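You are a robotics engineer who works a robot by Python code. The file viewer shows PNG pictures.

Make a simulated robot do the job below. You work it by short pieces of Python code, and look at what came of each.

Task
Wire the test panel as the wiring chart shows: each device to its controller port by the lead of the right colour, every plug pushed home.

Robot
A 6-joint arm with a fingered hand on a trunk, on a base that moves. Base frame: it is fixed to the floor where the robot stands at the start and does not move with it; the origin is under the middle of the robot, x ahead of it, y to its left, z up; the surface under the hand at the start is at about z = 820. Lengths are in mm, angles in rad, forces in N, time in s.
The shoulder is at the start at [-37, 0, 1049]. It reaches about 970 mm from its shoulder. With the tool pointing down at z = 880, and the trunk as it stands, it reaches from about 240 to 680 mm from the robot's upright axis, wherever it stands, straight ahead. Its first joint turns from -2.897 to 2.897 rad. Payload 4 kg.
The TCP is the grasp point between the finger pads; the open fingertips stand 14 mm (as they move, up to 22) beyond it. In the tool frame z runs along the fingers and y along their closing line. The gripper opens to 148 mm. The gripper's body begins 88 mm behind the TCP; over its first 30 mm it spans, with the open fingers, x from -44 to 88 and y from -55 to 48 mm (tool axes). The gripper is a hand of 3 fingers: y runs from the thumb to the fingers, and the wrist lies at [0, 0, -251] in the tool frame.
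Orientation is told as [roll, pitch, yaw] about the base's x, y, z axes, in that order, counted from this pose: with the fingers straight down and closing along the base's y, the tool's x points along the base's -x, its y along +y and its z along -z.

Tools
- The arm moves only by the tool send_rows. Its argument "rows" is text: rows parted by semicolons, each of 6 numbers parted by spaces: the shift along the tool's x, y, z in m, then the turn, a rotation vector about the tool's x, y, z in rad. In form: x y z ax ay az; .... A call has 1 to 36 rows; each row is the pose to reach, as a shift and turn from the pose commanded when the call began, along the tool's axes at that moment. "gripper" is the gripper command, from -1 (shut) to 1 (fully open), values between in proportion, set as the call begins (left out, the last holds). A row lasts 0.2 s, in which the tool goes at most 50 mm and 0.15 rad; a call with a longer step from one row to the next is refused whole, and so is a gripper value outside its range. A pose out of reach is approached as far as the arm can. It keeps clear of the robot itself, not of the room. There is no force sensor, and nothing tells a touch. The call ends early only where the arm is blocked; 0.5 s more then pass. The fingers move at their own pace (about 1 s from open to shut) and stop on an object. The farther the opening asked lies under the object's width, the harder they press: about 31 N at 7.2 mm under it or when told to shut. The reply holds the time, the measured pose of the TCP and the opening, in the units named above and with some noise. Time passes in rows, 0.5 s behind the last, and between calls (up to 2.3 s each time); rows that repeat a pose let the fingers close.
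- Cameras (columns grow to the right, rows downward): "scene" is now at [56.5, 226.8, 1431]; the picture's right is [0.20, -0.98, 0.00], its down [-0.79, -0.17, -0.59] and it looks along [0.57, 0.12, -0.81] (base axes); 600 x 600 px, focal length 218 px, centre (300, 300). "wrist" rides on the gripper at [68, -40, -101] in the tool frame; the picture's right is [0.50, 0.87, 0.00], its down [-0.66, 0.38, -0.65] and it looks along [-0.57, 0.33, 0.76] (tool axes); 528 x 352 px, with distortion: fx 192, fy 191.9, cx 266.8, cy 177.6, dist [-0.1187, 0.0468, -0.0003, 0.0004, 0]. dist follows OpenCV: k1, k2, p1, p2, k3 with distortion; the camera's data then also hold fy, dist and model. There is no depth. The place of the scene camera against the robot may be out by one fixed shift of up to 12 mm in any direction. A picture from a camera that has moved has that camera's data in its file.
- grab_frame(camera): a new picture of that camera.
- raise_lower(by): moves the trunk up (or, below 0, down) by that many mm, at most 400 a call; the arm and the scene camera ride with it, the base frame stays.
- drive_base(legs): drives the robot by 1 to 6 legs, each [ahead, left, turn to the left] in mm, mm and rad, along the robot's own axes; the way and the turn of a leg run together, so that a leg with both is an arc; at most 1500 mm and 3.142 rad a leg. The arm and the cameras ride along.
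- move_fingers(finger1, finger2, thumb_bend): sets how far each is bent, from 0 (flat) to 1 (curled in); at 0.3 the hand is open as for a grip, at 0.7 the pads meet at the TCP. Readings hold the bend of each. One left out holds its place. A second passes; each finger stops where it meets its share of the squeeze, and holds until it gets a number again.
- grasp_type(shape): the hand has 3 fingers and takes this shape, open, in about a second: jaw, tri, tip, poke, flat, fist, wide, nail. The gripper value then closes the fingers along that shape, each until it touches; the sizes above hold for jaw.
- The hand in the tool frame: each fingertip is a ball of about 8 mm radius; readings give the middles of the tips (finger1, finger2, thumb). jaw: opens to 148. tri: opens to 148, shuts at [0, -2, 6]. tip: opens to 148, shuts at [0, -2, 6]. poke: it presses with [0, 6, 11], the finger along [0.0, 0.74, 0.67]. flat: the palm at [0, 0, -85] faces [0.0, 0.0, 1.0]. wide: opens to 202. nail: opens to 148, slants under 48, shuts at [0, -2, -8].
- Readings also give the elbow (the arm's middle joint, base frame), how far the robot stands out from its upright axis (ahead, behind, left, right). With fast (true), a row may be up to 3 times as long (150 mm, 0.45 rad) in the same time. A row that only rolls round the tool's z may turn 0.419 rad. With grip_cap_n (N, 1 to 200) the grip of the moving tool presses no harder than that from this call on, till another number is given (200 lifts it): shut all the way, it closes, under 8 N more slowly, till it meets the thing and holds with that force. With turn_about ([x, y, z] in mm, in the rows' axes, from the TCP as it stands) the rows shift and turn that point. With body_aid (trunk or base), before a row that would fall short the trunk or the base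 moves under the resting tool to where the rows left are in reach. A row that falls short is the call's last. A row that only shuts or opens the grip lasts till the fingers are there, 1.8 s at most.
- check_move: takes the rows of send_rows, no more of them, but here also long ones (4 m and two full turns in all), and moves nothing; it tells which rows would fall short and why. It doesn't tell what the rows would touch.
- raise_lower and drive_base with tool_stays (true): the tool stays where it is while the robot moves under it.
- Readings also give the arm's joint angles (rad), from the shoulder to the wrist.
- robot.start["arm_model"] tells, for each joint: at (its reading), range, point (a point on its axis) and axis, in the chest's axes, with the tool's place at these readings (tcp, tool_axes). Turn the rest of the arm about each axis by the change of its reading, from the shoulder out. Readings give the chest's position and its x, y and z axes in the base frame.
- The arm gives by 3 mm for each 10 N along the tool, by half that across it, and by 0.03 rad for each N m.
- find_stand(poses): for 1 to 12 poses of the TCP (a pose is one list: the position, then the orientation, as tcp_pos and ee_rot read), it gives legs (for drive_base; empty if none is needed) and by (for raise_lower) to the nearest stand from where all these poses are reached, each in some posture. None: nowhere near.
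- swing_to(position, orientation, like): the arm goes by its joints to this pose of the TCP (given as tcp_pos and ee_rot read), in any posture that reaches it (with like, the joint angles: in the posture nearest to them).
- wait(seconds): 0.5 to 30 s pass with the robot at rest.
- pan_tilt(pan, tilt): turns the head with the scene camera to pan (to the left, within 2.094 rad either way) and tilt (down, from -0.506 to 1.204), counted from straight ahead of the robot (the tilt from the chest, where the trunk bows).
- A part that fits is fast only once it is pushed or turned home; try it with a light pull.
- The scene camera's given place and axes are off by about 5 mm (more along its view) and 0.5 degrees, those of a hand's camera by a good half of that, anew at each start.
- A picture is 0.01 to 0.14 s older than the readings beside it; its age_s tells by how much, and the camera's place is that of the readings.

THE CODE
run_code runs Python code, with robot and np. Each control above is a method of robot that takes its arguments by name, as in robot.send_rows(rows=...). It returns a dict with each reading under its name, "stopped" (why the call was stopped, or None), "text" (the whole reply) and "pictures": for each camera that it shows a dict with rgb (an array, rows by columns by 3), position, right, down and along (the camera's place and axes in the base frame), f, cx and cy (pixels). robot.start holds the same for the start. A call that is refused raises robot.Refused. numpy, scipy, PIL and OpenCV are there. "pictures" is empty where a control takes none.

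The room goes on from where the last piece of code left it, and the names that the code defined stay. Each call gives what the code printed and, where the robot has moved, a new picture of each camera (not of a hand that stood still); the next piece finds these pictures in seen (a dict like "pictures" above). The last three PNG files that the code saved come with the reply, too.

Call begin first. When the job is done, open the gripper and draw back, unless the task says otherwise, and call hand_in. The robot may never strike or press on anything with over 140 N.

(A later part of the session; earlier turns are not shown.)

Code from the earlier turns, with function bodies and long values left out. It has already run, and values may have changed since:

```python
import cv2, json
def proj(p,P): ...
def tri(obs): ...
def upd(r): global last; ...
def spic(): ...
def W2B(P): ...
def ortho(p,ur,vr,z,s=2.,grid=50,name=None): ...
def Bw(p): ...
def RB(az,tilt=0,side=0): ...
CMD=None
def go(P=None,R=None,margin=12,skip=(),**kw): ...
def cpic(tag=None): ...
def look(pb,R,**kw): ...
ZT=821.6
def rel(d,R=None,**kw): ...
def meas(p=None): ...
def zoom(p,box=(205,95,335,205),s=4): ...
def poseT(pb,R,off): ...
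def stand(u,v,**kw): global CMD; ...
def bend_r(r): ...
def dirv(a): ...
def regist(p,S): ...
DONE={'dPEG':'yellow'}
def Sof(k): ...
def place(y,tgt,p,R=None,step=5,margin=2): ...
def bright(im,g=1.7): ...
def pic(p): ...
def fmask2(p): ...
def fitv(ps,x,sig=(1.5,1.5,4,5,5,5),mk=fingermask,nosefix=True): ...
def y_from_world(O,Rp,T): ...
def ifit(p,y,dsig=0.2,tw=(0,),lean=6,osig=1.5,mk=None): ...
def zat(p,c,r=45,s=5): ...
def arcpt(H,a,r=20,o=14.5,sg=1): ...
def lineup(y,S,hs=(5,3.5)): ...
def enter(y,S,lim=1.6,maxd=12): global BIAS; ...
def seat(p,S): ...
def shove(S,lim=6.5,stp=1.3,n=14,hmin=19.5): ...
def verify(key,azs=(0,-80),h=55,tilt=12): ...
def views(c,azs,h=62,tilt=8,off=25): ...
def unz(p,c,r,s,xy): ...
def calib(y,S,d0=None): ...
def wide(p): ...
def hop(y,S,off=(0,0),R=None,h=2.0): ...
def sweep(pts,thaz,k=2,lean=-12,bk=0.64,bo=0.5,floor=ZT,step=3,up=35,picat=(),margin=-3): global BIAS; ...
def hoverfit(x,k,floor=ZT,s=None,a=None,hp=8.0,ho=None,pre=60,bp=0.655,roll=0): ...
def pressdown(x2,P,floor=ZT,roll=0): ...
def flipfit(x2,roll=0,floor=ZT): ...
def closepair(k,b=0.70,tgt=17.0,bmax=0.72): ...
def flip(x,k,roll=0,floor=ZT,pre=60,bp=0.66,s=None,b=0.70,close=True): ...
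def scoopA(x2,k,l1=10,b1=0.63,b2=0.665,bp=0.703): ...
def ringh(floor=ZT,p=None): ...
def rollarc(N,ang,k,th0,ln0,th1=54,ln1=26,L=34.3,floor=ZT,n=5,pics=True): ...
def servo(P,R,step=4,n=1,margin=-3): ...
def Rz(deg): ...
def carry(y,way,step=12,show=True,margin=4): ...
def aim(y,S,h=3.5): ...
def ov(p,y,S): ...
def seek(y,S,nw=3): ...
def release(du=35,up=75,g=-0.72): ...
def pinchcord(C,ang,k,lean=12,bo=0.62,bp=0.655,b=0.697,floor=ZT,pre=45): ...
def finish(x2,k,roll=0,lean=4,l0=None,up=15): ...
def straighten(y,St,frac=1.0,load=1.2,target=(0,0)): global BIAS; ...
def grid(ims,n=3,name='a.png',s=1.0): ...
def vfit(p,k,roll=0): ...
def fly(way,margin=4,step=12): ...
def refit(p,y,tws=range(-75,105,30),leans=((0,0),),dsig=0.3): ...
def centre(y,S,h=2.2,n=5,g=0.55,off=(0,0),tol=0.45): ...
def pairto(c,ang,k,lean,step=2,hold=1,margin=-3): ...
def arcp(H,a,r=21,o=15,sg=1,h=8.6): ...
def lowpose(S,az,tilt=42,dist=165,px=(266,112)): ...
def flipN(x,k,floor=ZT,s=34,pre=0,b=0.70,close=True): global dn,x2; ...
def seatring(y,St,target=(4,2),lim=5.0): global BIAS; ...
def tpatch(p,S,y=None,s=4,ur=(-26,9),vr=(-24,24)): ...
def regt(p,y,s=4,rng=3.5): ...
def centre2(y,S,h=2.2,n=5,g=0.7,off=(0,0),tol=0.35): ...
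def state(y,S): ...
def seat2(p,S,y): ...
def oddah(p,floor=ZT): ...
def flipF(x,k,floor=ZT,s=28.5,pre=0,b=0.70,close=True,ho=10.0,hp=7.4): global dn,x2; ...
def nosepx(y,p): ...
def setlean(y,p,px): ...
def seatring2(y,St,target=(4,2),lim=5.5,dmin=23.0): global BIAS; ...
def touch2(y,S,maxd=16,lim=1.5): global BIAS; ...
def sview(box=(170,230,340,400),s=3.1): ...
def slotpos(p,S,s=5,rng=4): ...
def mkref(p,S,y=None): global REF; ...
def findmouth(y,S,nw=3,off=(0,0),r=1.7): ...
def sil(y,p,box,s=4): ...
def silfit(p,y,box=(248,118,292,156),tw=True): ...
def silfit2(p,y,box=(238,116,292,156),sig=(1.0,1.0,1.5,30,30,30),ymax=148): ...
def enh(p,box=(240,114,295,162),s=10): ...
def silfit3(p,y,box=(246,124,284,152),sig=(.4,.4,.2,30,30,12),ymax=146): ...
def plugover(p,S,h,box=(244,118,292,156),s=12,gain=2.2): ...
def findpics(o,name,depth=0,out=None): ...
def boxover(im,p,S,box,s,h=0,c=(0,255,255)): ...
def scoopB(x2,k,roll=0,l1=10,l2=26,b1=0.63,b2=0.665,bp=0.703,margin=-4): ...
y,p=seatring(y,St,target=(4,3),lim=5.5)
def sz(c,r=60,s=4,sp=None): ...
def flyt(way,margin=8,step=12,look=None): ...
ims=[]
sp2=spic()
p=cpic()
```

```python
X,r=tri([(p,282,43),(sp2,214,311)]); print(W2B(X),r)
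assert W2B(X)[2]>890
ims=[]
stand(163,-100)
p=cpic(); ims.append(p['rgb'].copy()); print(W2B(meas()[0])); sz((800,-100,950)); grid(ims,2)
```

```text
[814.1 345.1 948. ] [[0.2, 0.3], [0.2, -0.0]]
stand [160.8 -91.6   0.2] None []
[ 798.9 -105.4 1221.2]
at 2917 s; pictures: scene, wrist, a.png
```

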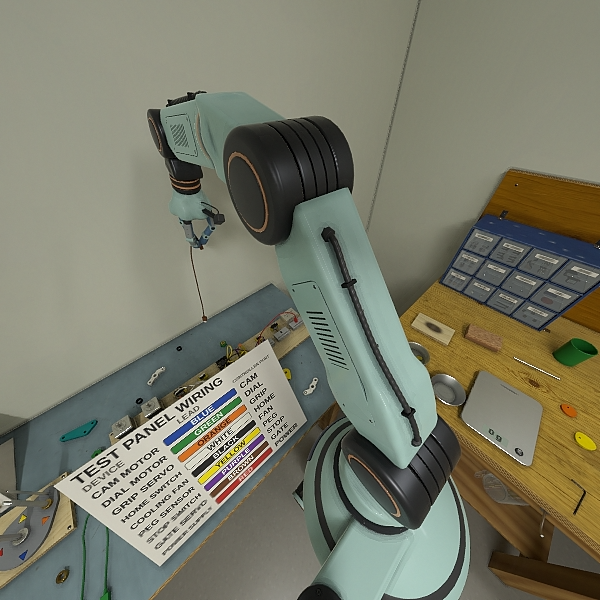

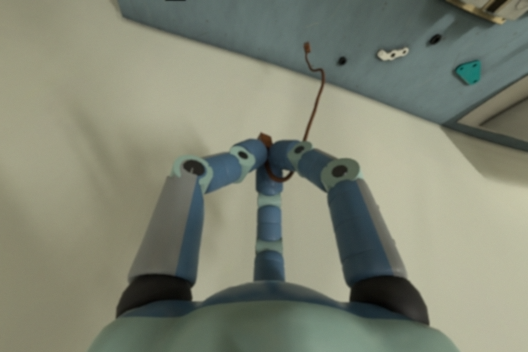

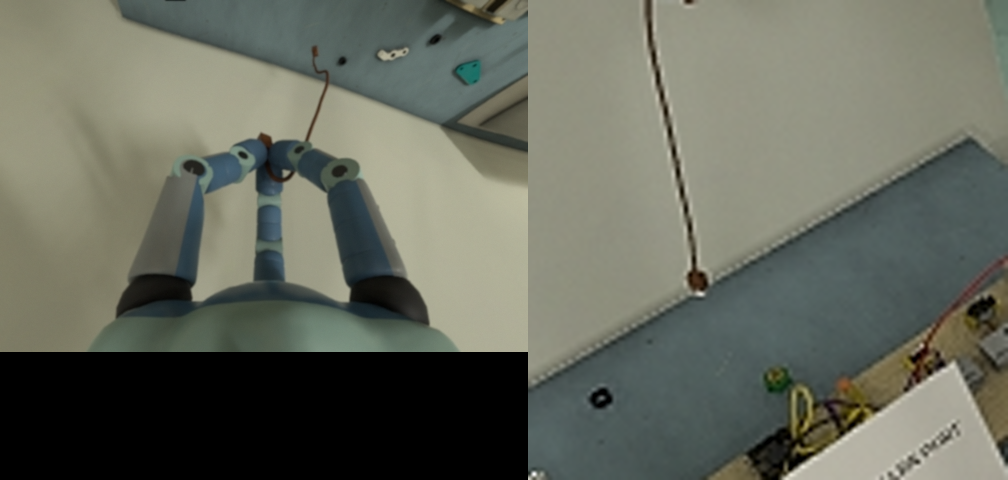

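```python
ims=[]
p=flyt([((790,-235,1135),28,8)],step=8)
upd(robot.wait(seconds=6)); p=cpic(); sp2=spic()
ims=[p['rgb'].copy(),bright(zoom(p,(250,10,340,100),6),1.4)]; sz((800,-200,860),r=40,s=6,sp=sp2); grid(ims,3)
```

```text
at 2930 s; pictures: scene, wrist, a.png
```

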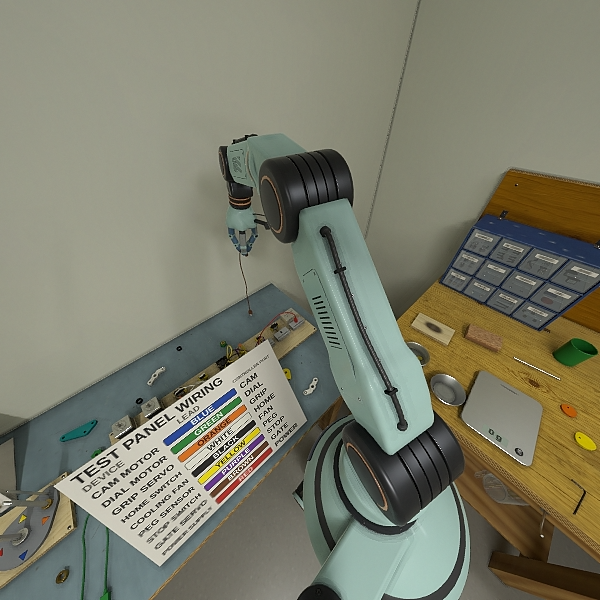

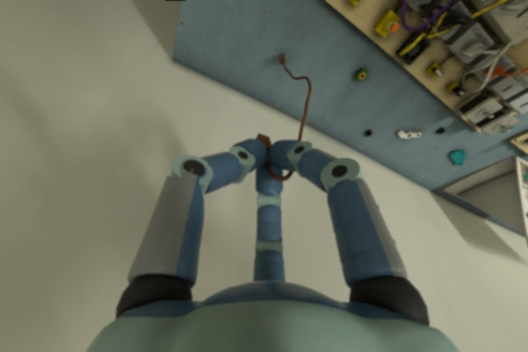

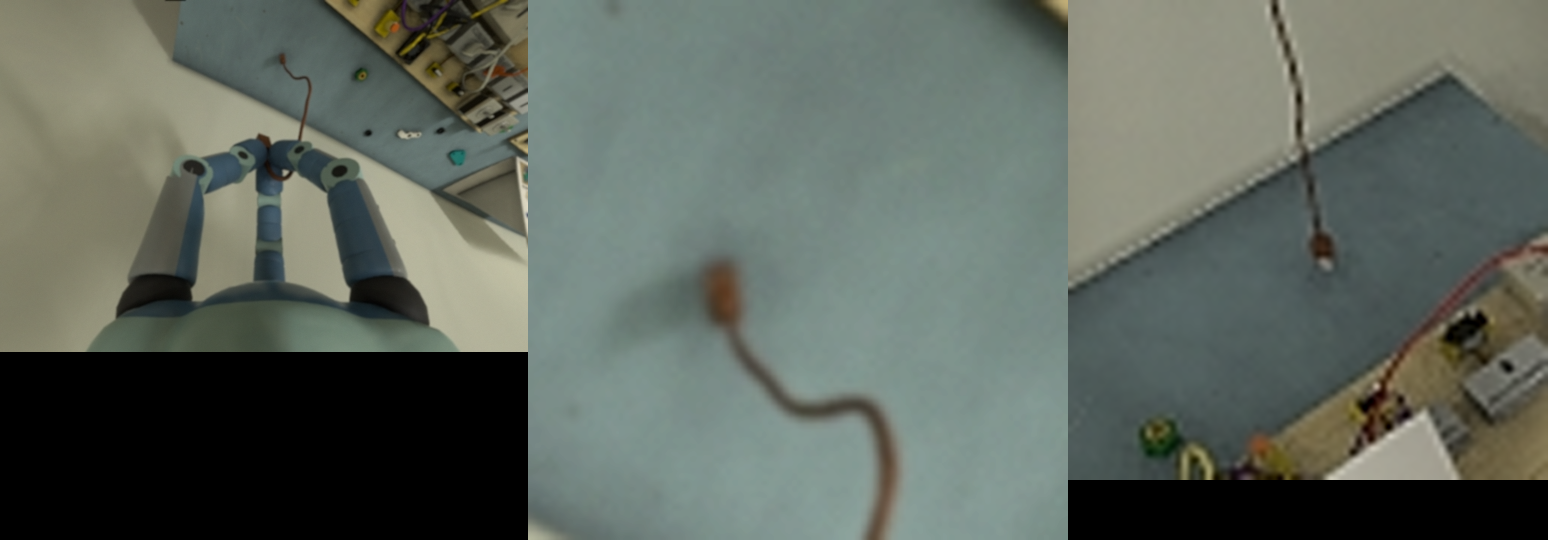

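```python
q=proj(sp2,Bw(np.array([800,-200,860.]))).astype(int); sx,sy=q[0]-40+(1323-1068)/6-0.5,q[1]-40+246/6-0.5
X,r=tri([(p,250+(722-528)/6-0.5,10+292/6-0.5),(sp2,sx,sy)]); X=W2B(X); print(X,r)
ring=np.array([790,-235,1135.]); off=X-ring; print(off)
tg=np.array([790,-262,ZT+17])-off; print(tg)
ims=[]
p=flyt([(tg+[0,0,10],28,8)],step=5); upd(robot.wait(seconds=3))
d=dirv(118)
for f,g in [(3,-3),(14,-12),(30,-24),(50,-40)]:
    p=flyt([(tg+d*f+[0,0,g],28,8)],step=4); ims[-1]=bright(zoom(p,(200,0,340,110),3.5),1.3)
grid(ims[1:],4)
```

```text
[ 792.9 -205.4  862.1] [[0.0, 0.1], [0.1, 0.0]]
[   2.9   29.6 -272.9]
[ 787.1 -291.6 1111.5]
at 2942 s; pictures: scene, wrist, a.png
```

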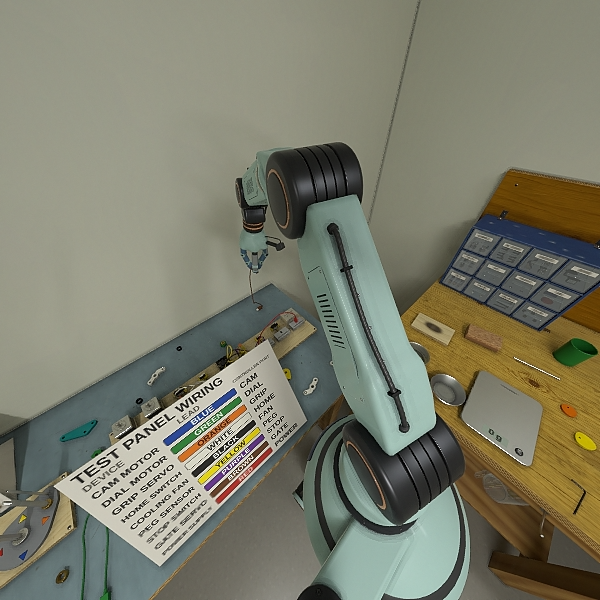

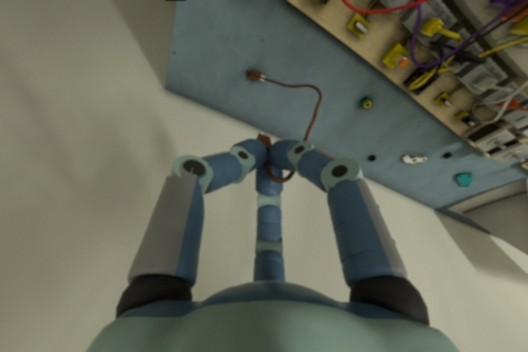

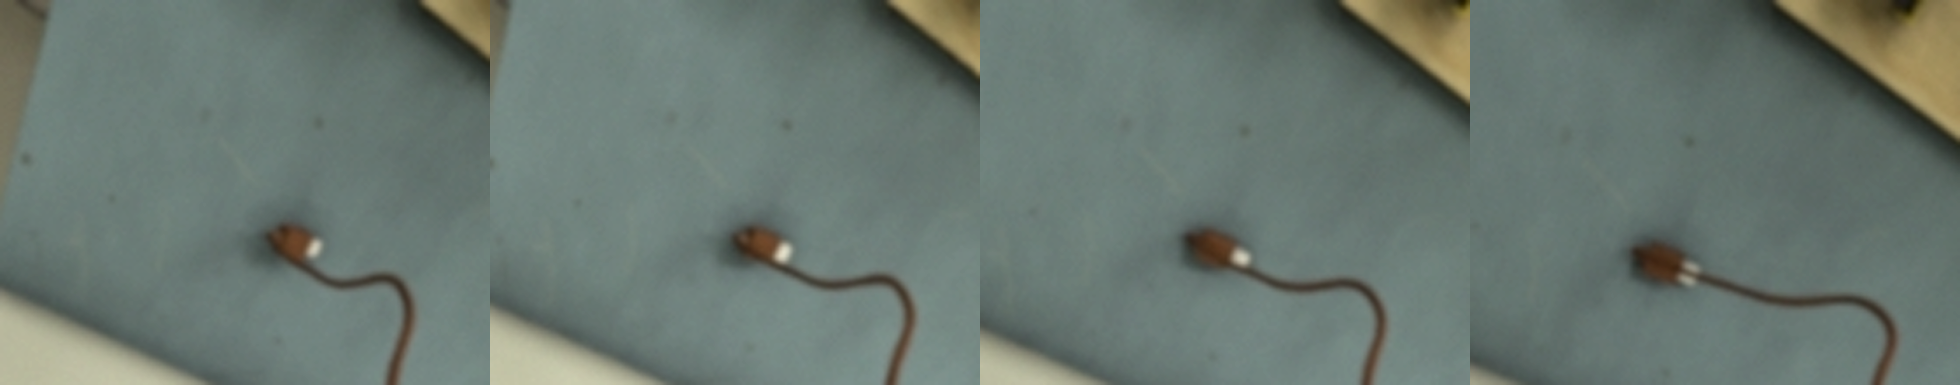

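```python
ims=[]
def zz(p): ims[-1]=bright(zoom(p,(200,0,340,110),3.5),1.3)
p=flyt([(tg+[0,0,30],28,8)],step=6); upd(robot.wait(seconds=3)); p=cpic(); zz(p); sp2=spic(); sz((790,-262,850),r=30,s=6,sp=sp2)
grid(ims,4)
```

```text
at 2949 s; pictures: scene, wrist, a.png
```

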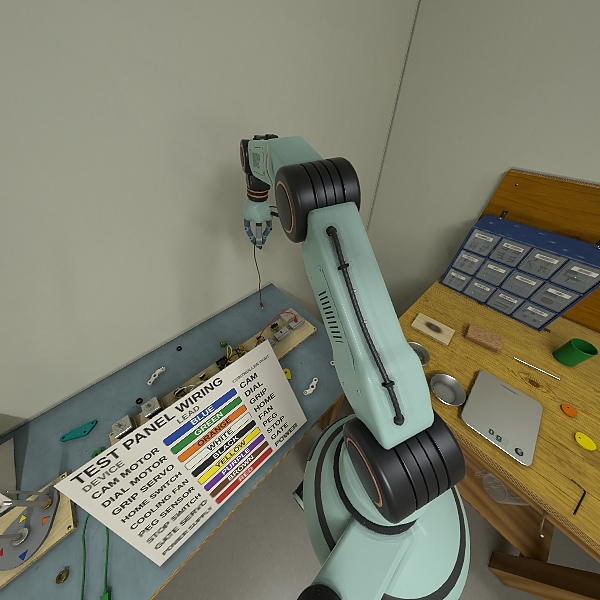

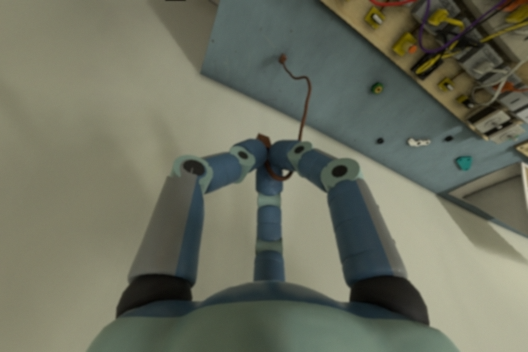

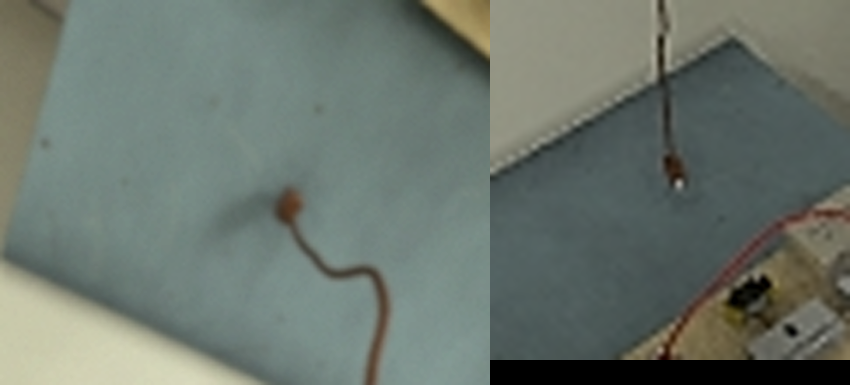

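```python
ims=[]
d=dirv(110)
for f,g in [(20,18),(42,6),(62,-10),(85,-35)]:
    p=flyt([(tg+d*f+[0,0,g],28,8)],step=4); zz(p)
grid(ims,4)
```

```text
at 2956 s; pictures: scene, wrist, a.png
```

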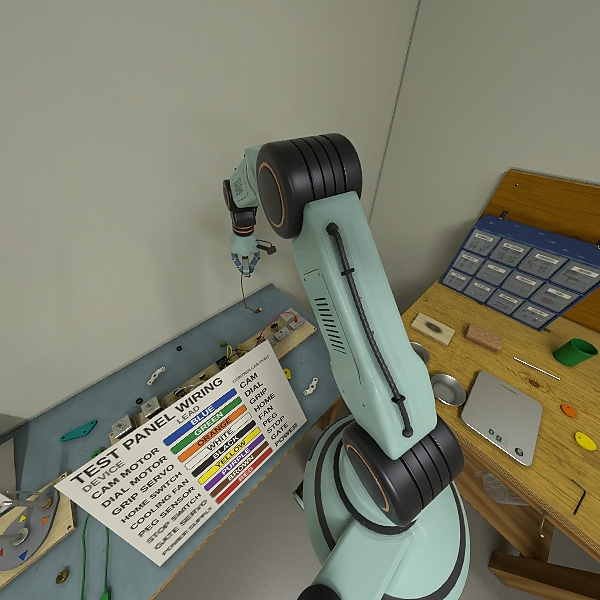

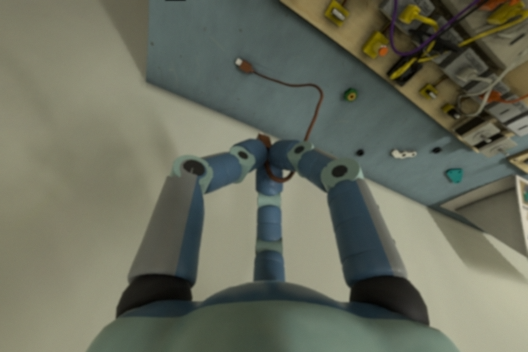

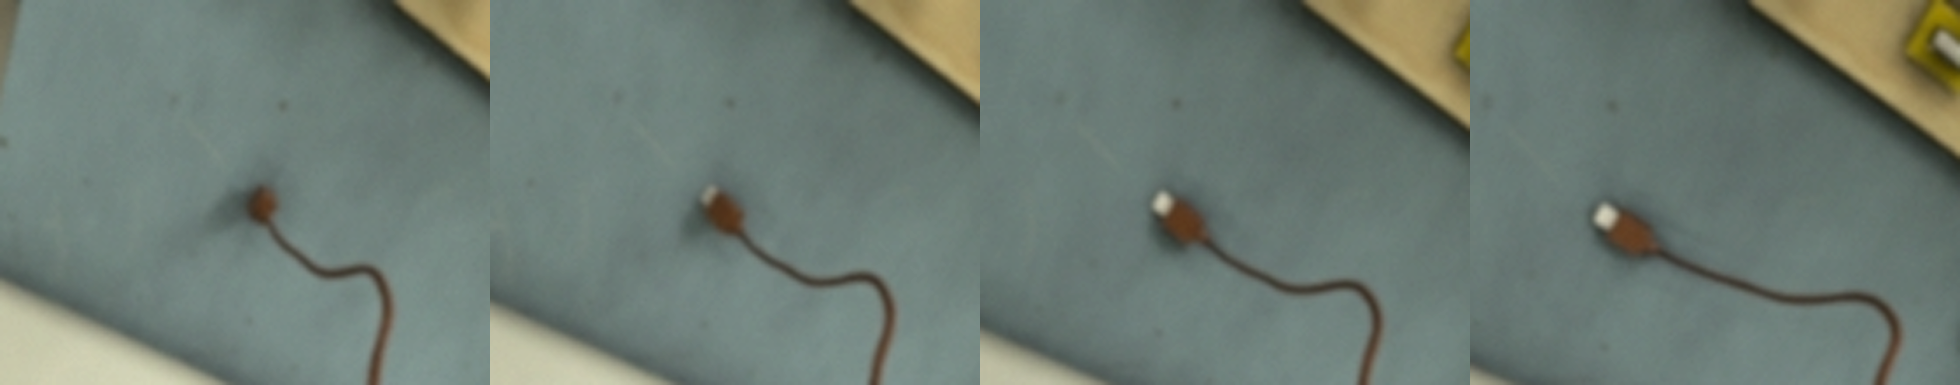

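```python
ims=[]
p=flyt([((735,-188,1035),28,6),((695,-185,1000),29,4),((650,-205,980),29,2),((622,-227,965),29,0)],step=7)
ims=[cv2.resize(a,None,fx=1.5,fy=1.5,interpolation=cv2.INTER_CUBIC) for a in ims]; grid(ims,2)
```

```text
at 2964 s; pictures: scene, wrist, a.png
```

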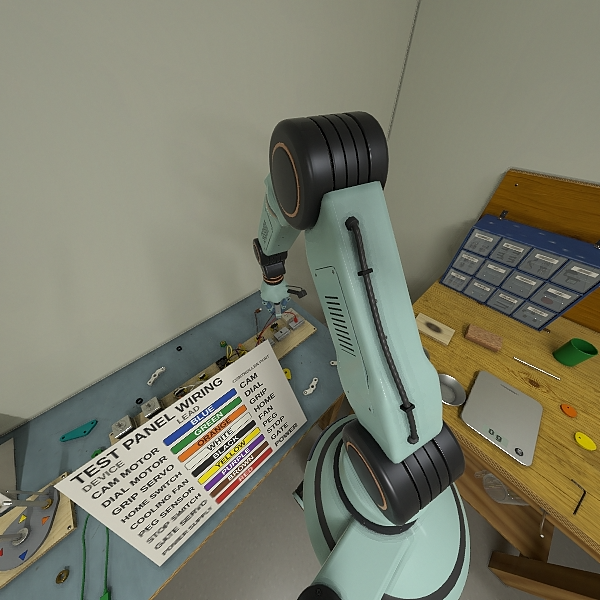

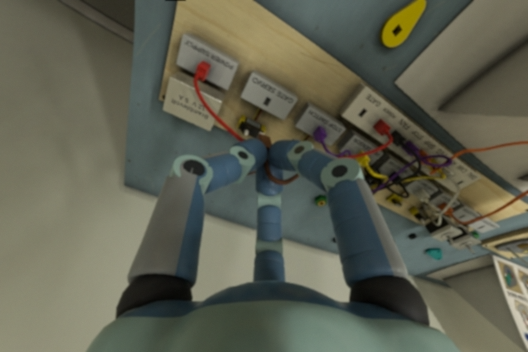

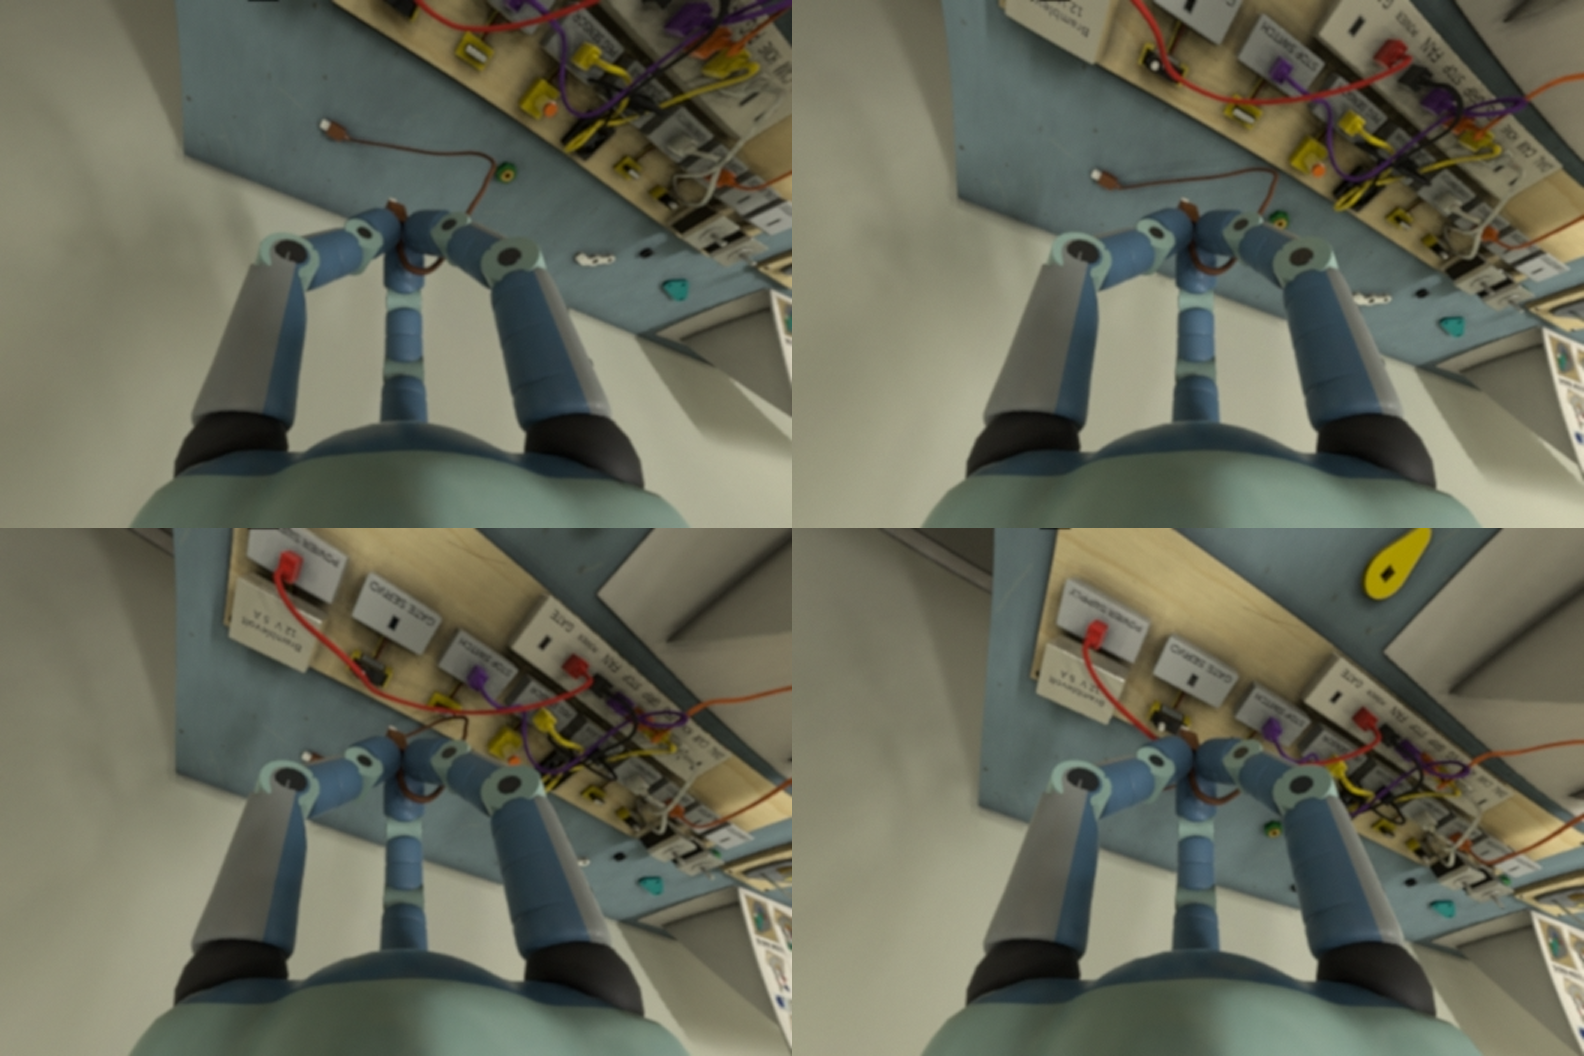

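```python
ims=[]
S=Sof('dGATE')
p=place(y,S+[-3,14,30],p,margin=2); y,im=ifit(p,y); wide(p)
p=place(y,S+[0,14,8],p,margin=2); y,im=ifit(p,y); ov(p,y,S); mkref(p,S,y)
y=touch2(y,S); p=cpic(); y,im=ifit(p,y); ov(p,y,S); ims.append(cv2.resize(im[:,:im.shape[1]//2],(480,480)))
grid(ims,2)
```

```text
fit [-1.7 -2.2 24.3 -2.5 -8.4  1.7] 5.7 [ 617.7 -214.2  883.9] lean u,v [ 1.1 -0.4] yaw 0.2
fit [-1.7 -2.3 24.3 -2.7 -7.7  1.4] 3.3 [ 621.6 -212.9  859.6] lean u,v [0.3 1. ] yaw 0.4
ref slot [ 0.2 -0.2  0. ] 0.98
touch [(np.float64(5.9), np.float64(-0.2)), (np.float64(4.9), np.float64(0.2)), (np.float64(3.8), np.float64(0.5)), (np.float64(2.3), np.float64(0.4)), (np.float64(0.9), np.float64(0.4)), (np.float64(-0.6), np.float64(0.3)), (np.float64(-1.9), np.float64(0.4)), (np.float64(-2.3), np.float64(1.4)), (np.float64(-2.6), np.float64(2.5))] d 22.4
fit [-1.6 -2.4 22.4 -0.2 -8.6 -0.3] 2.8 [ 620.3 -214.1  855.8] lean u,v [-2.1  0. ] yaw 2.3
at 2974 s; pictures: scene, wrist, a.png
```

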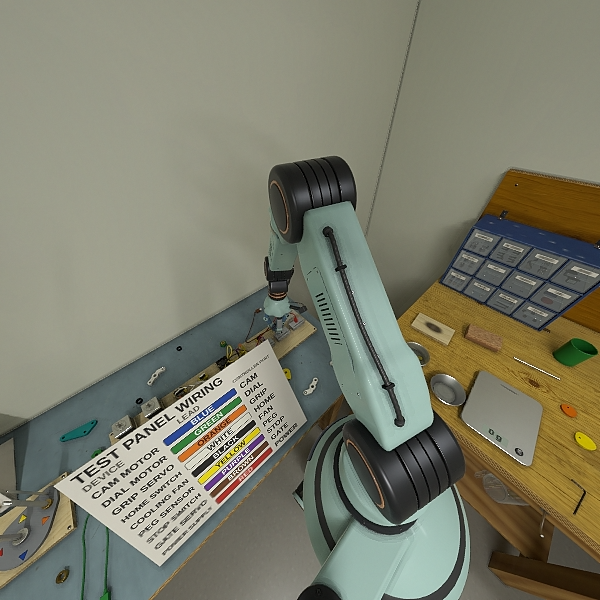

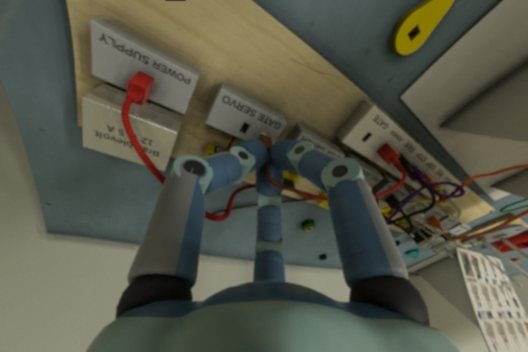

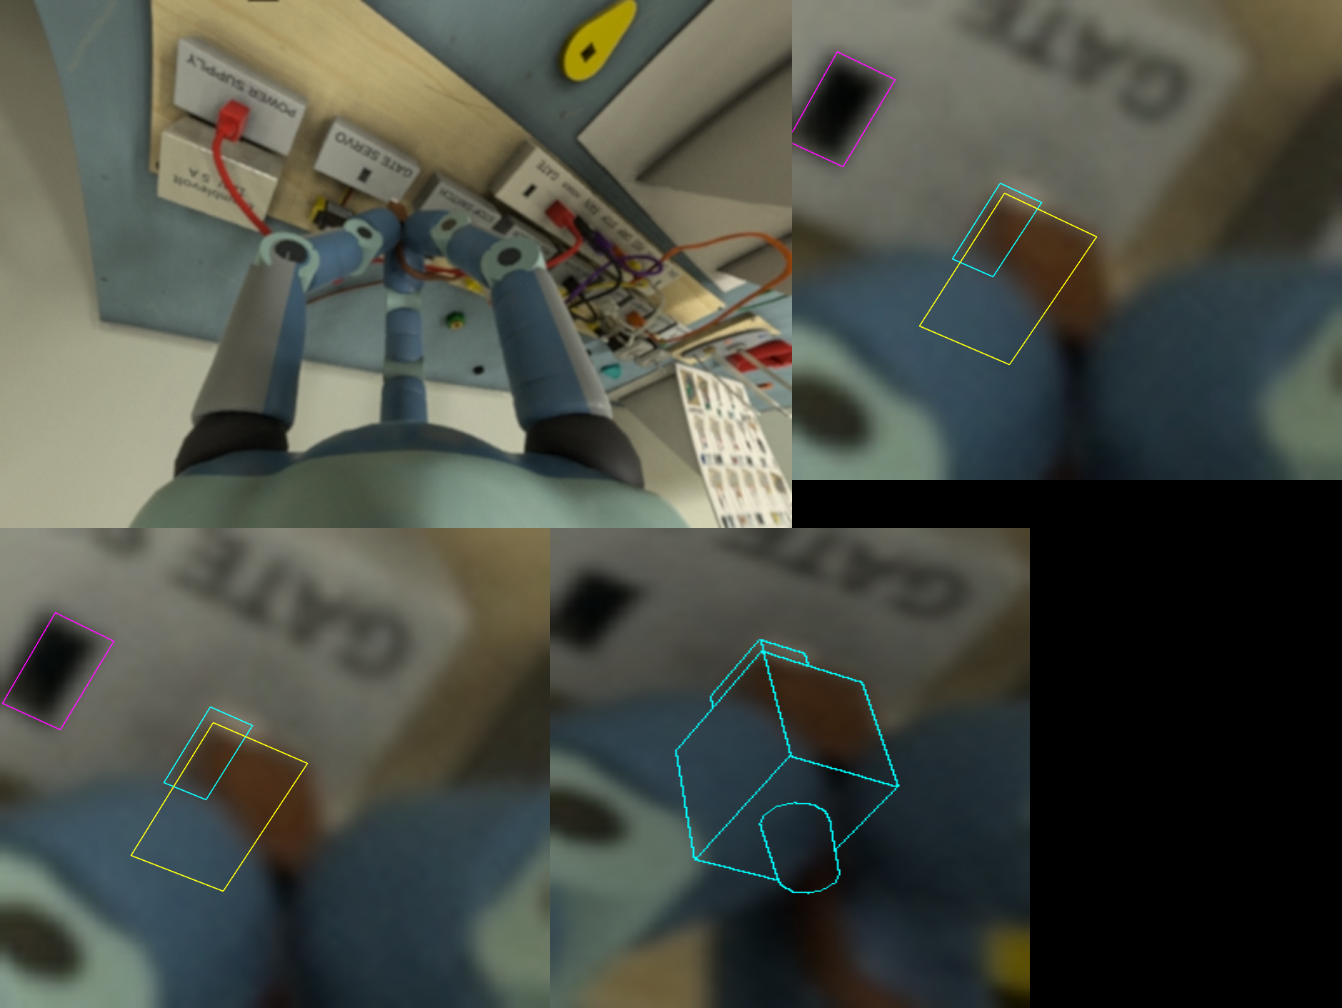

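```python
ims=[]
p=place(y,S+REF[1]+[0,0,5],p,margin=0); y,im=ifit(p,y); ov(p,y,S)
o,p=centre2(y,S); ov(p,y,S+o)
n,er,p=findmouth(y,S)
grid(ims,3)
```

```text
fit [-1.7 -2.4 22.4  0.3 -8.1  8.6] 7.4 [ 620.4 -228.8  859.2] lean u,v [-0.3  0.6] yaw -8.6
c2 [-0.6  0.1  6.4] [ 0.2 -1.2] 0.96; c2 [-0.3  0.5  2.9] [-0.1 -0.7] 0.96; c2 [ 0.1 -0.6  2.3] [ 0.2 -0.5] 0.96; c2 [ 0.2 -0.6  2.3] [ 0.2 -0.5] 0.96; c2 [0.1 0.8 3.1] [0.4 0.8] 0.96; 
c2 [0.1 0.8 3.1] [0.4 0.8] 0.96; c2 [-0.5  0.1  2.5] [-0.1  0. ] 0.95; c2 [ 0.2 -0.6  1.4] [0.4 0. ] 0.96; 
enter [(0.3, 0.3), (-1.3, 0.3), (-2.4, 0.7), (-2.6, 2.0)] xy [0.9 0.3]
state [ 0.7 -0.  -2.6] [0.4 0.7 2. ] 0.95
at 2982 s; pictures: scene, wrist, a.png
```

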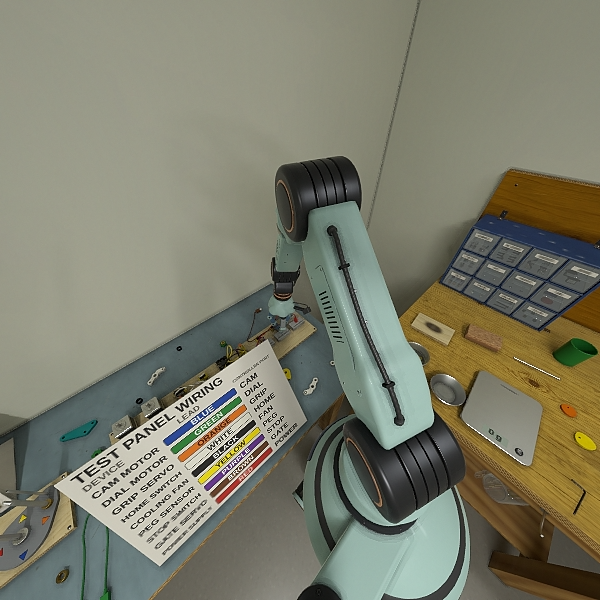

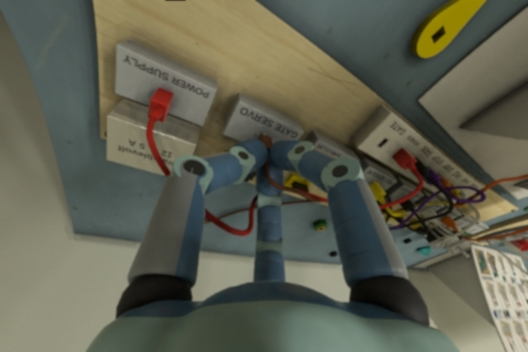

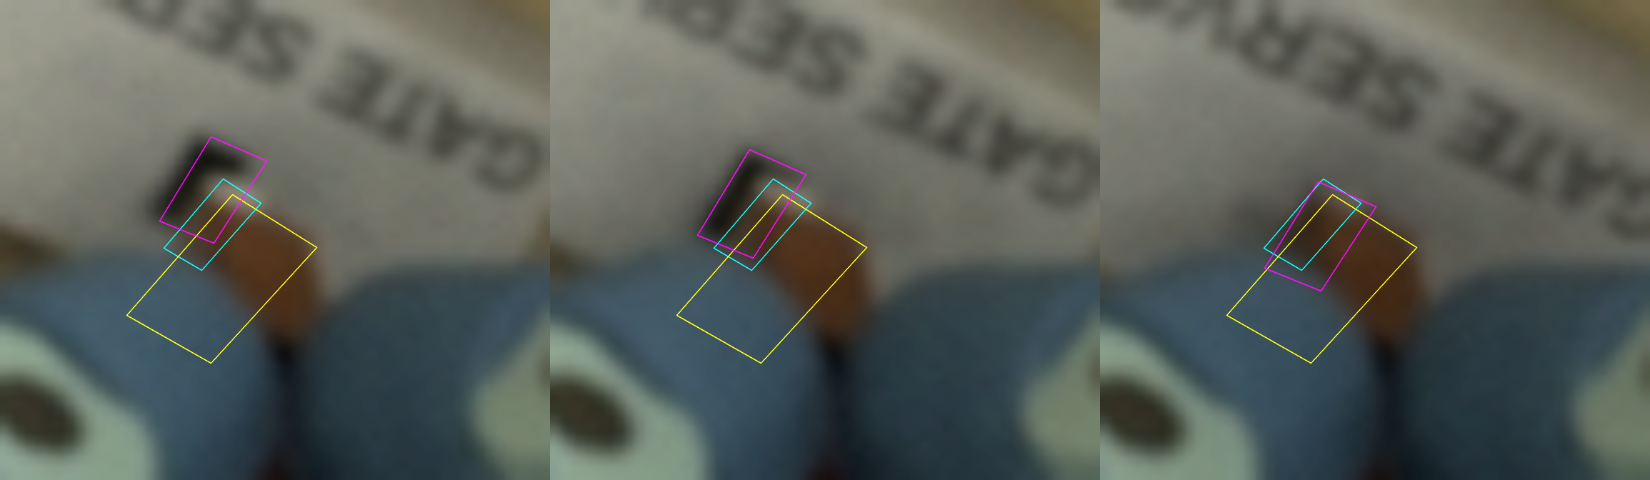

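```python
ims=[]
y[5]=0.5
h,er,p=shove(S,n=16,lim=6.8); x=seat2(p,S,y); o,q=regt(p,y); ims.append(plugover(p,S+o,0,gain=1.5))
grid(ims,4)
```

```text
shove [(28.3, 3.3), (26.9, 3.2), (26.3, 3.8), (24.5, 3.4), (23.8, 4.0), (22.5, 4.0), (22.2, 5.0), (21.7, 5.8), (21.7, 7.1)] er [1.  1.2 7.1]
shoulder h 0.4 off [ 0.2 -0.2] ang [ 1.5  0.8 -0. ] e 2.8 ring h 21.6 0.9
at 2987 s; pictures: scene, wrist, a.png
```

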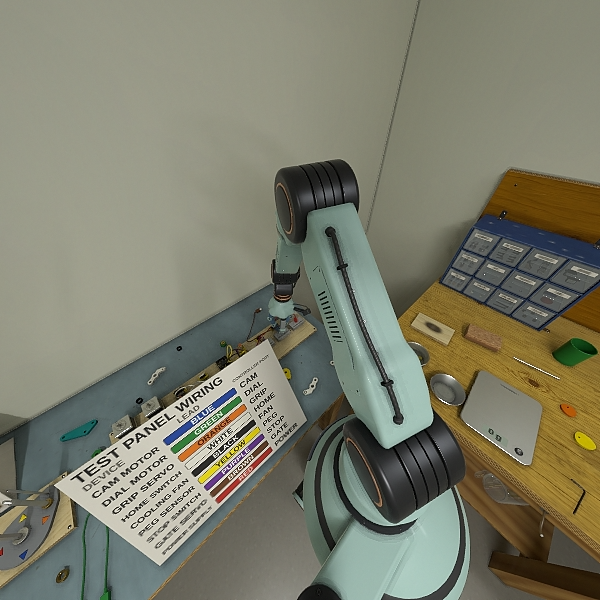

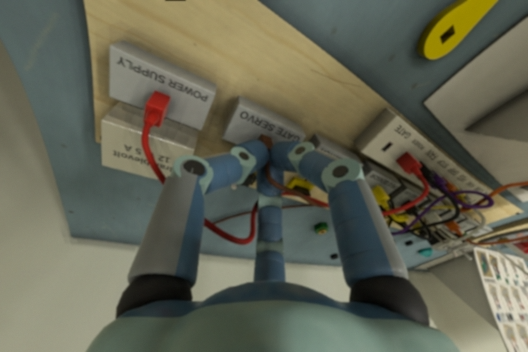

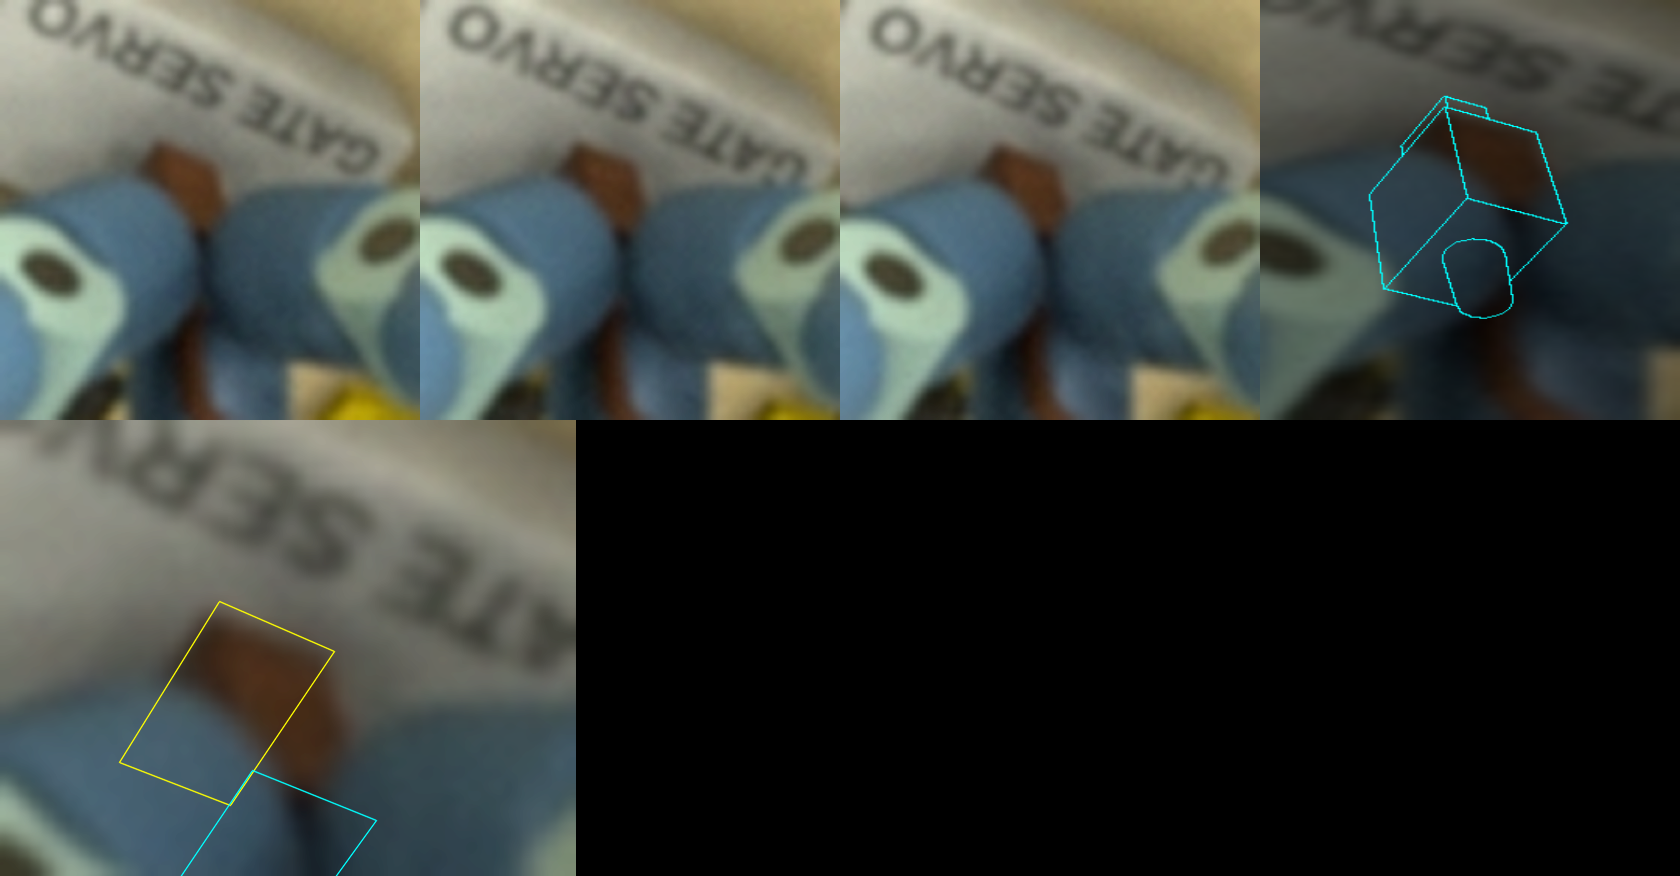

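```python
ims=[]
h,er,p=shove(S,n=2,lim=8.5)
rel([0,0,2],step=3,show=False)
release(du=-10,up=80); DONE['dGATE']='brown'
grid(ims,2)
```

```text
shove [(21.7, 8.4), (20.9, 8.9)] er [0.9 1.4 8.9]
at 2996 s; pictures: scene, wrist, a.png
```

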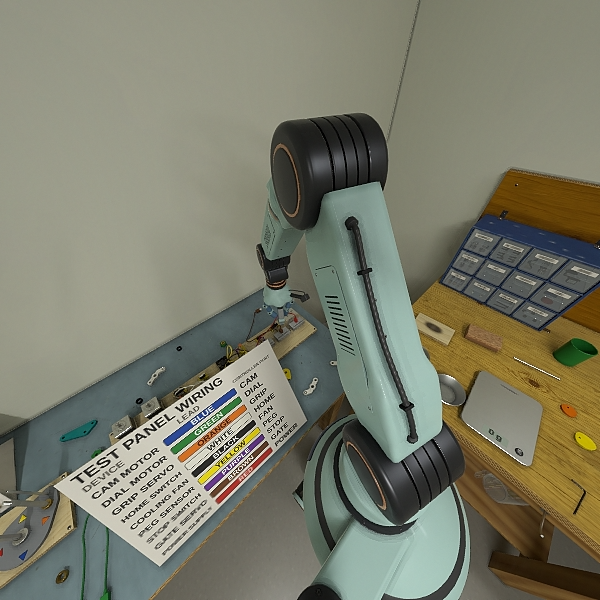

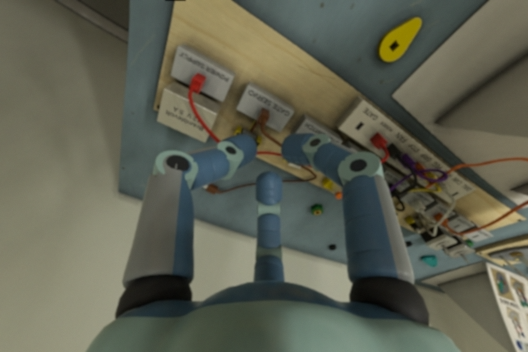

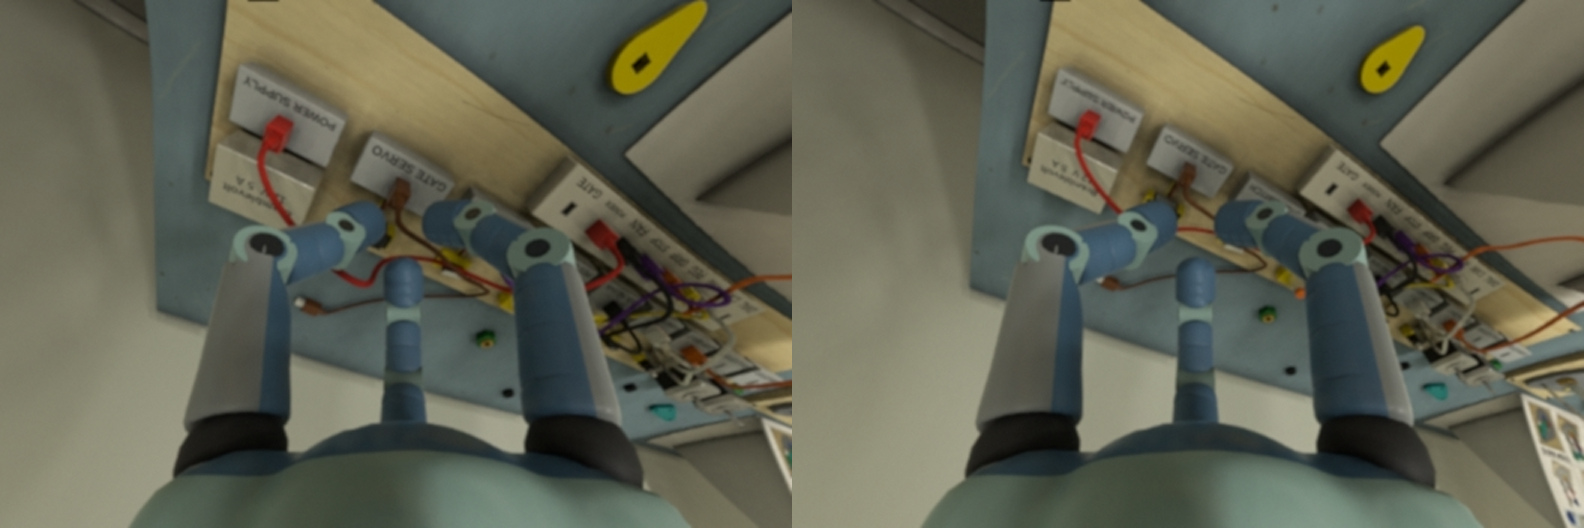

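```python
def chk(p,key,r=22,s=10,o=None):
    S=Sof(key); o=regist(p,S)[0] if o is None else o
    c=proj(p,Bw(S+[0,0,9])); box=(int(c[0]-r),int(c[1]-r),int(c[0]+r),int(c[1]+r))
    x,e,im=fitv([p],[*(S+o)[:2],S[2]+1,0,0,0],sig=(.3,.3,5,3,3,3)); print(key,'h %.1f'%(x[2]-S[2]),'o',np.round(o[:2],1),np.round(x[3:],1),'e %.1f'%e)
    z=bright(zoom(p,box,s),1.3).copy(); ims.append(boxover(z,p,S+o,box,s))
ims=[]
P,R,el=lowpose(S+[0,0,4],20,tilt=22,dist=160,px=(266,85)); print(W2B(P),el); go(P,R,show=False,hold=2,margin=15); p=cpic(); wide(p); chk(p,'dGATE'); chk(p,'dPOWER')
go(CMD[0]+[0,0,70],show=False)
p=look((760,-245,960),RB(30,5)); p=look((785,-255,885),RB(35,6),margin=8)
ims.append(ortho(p,(690,860),(-320,-130),ZT+4,s=4,grid=20))
grid(ims,3)
```

```text
[ 637.3 -219.2  916.7] 53.113191245975216
dGATE h 0.4 o [0. 0.] [ 1.3  1.7 -3.1] e 7.3
dPOWER h -0.6 o [0. 0.] [ 0.9 -0.3 -0. ] e 7.5
at 3000 s; pictures: scene, wrist, a.png
```

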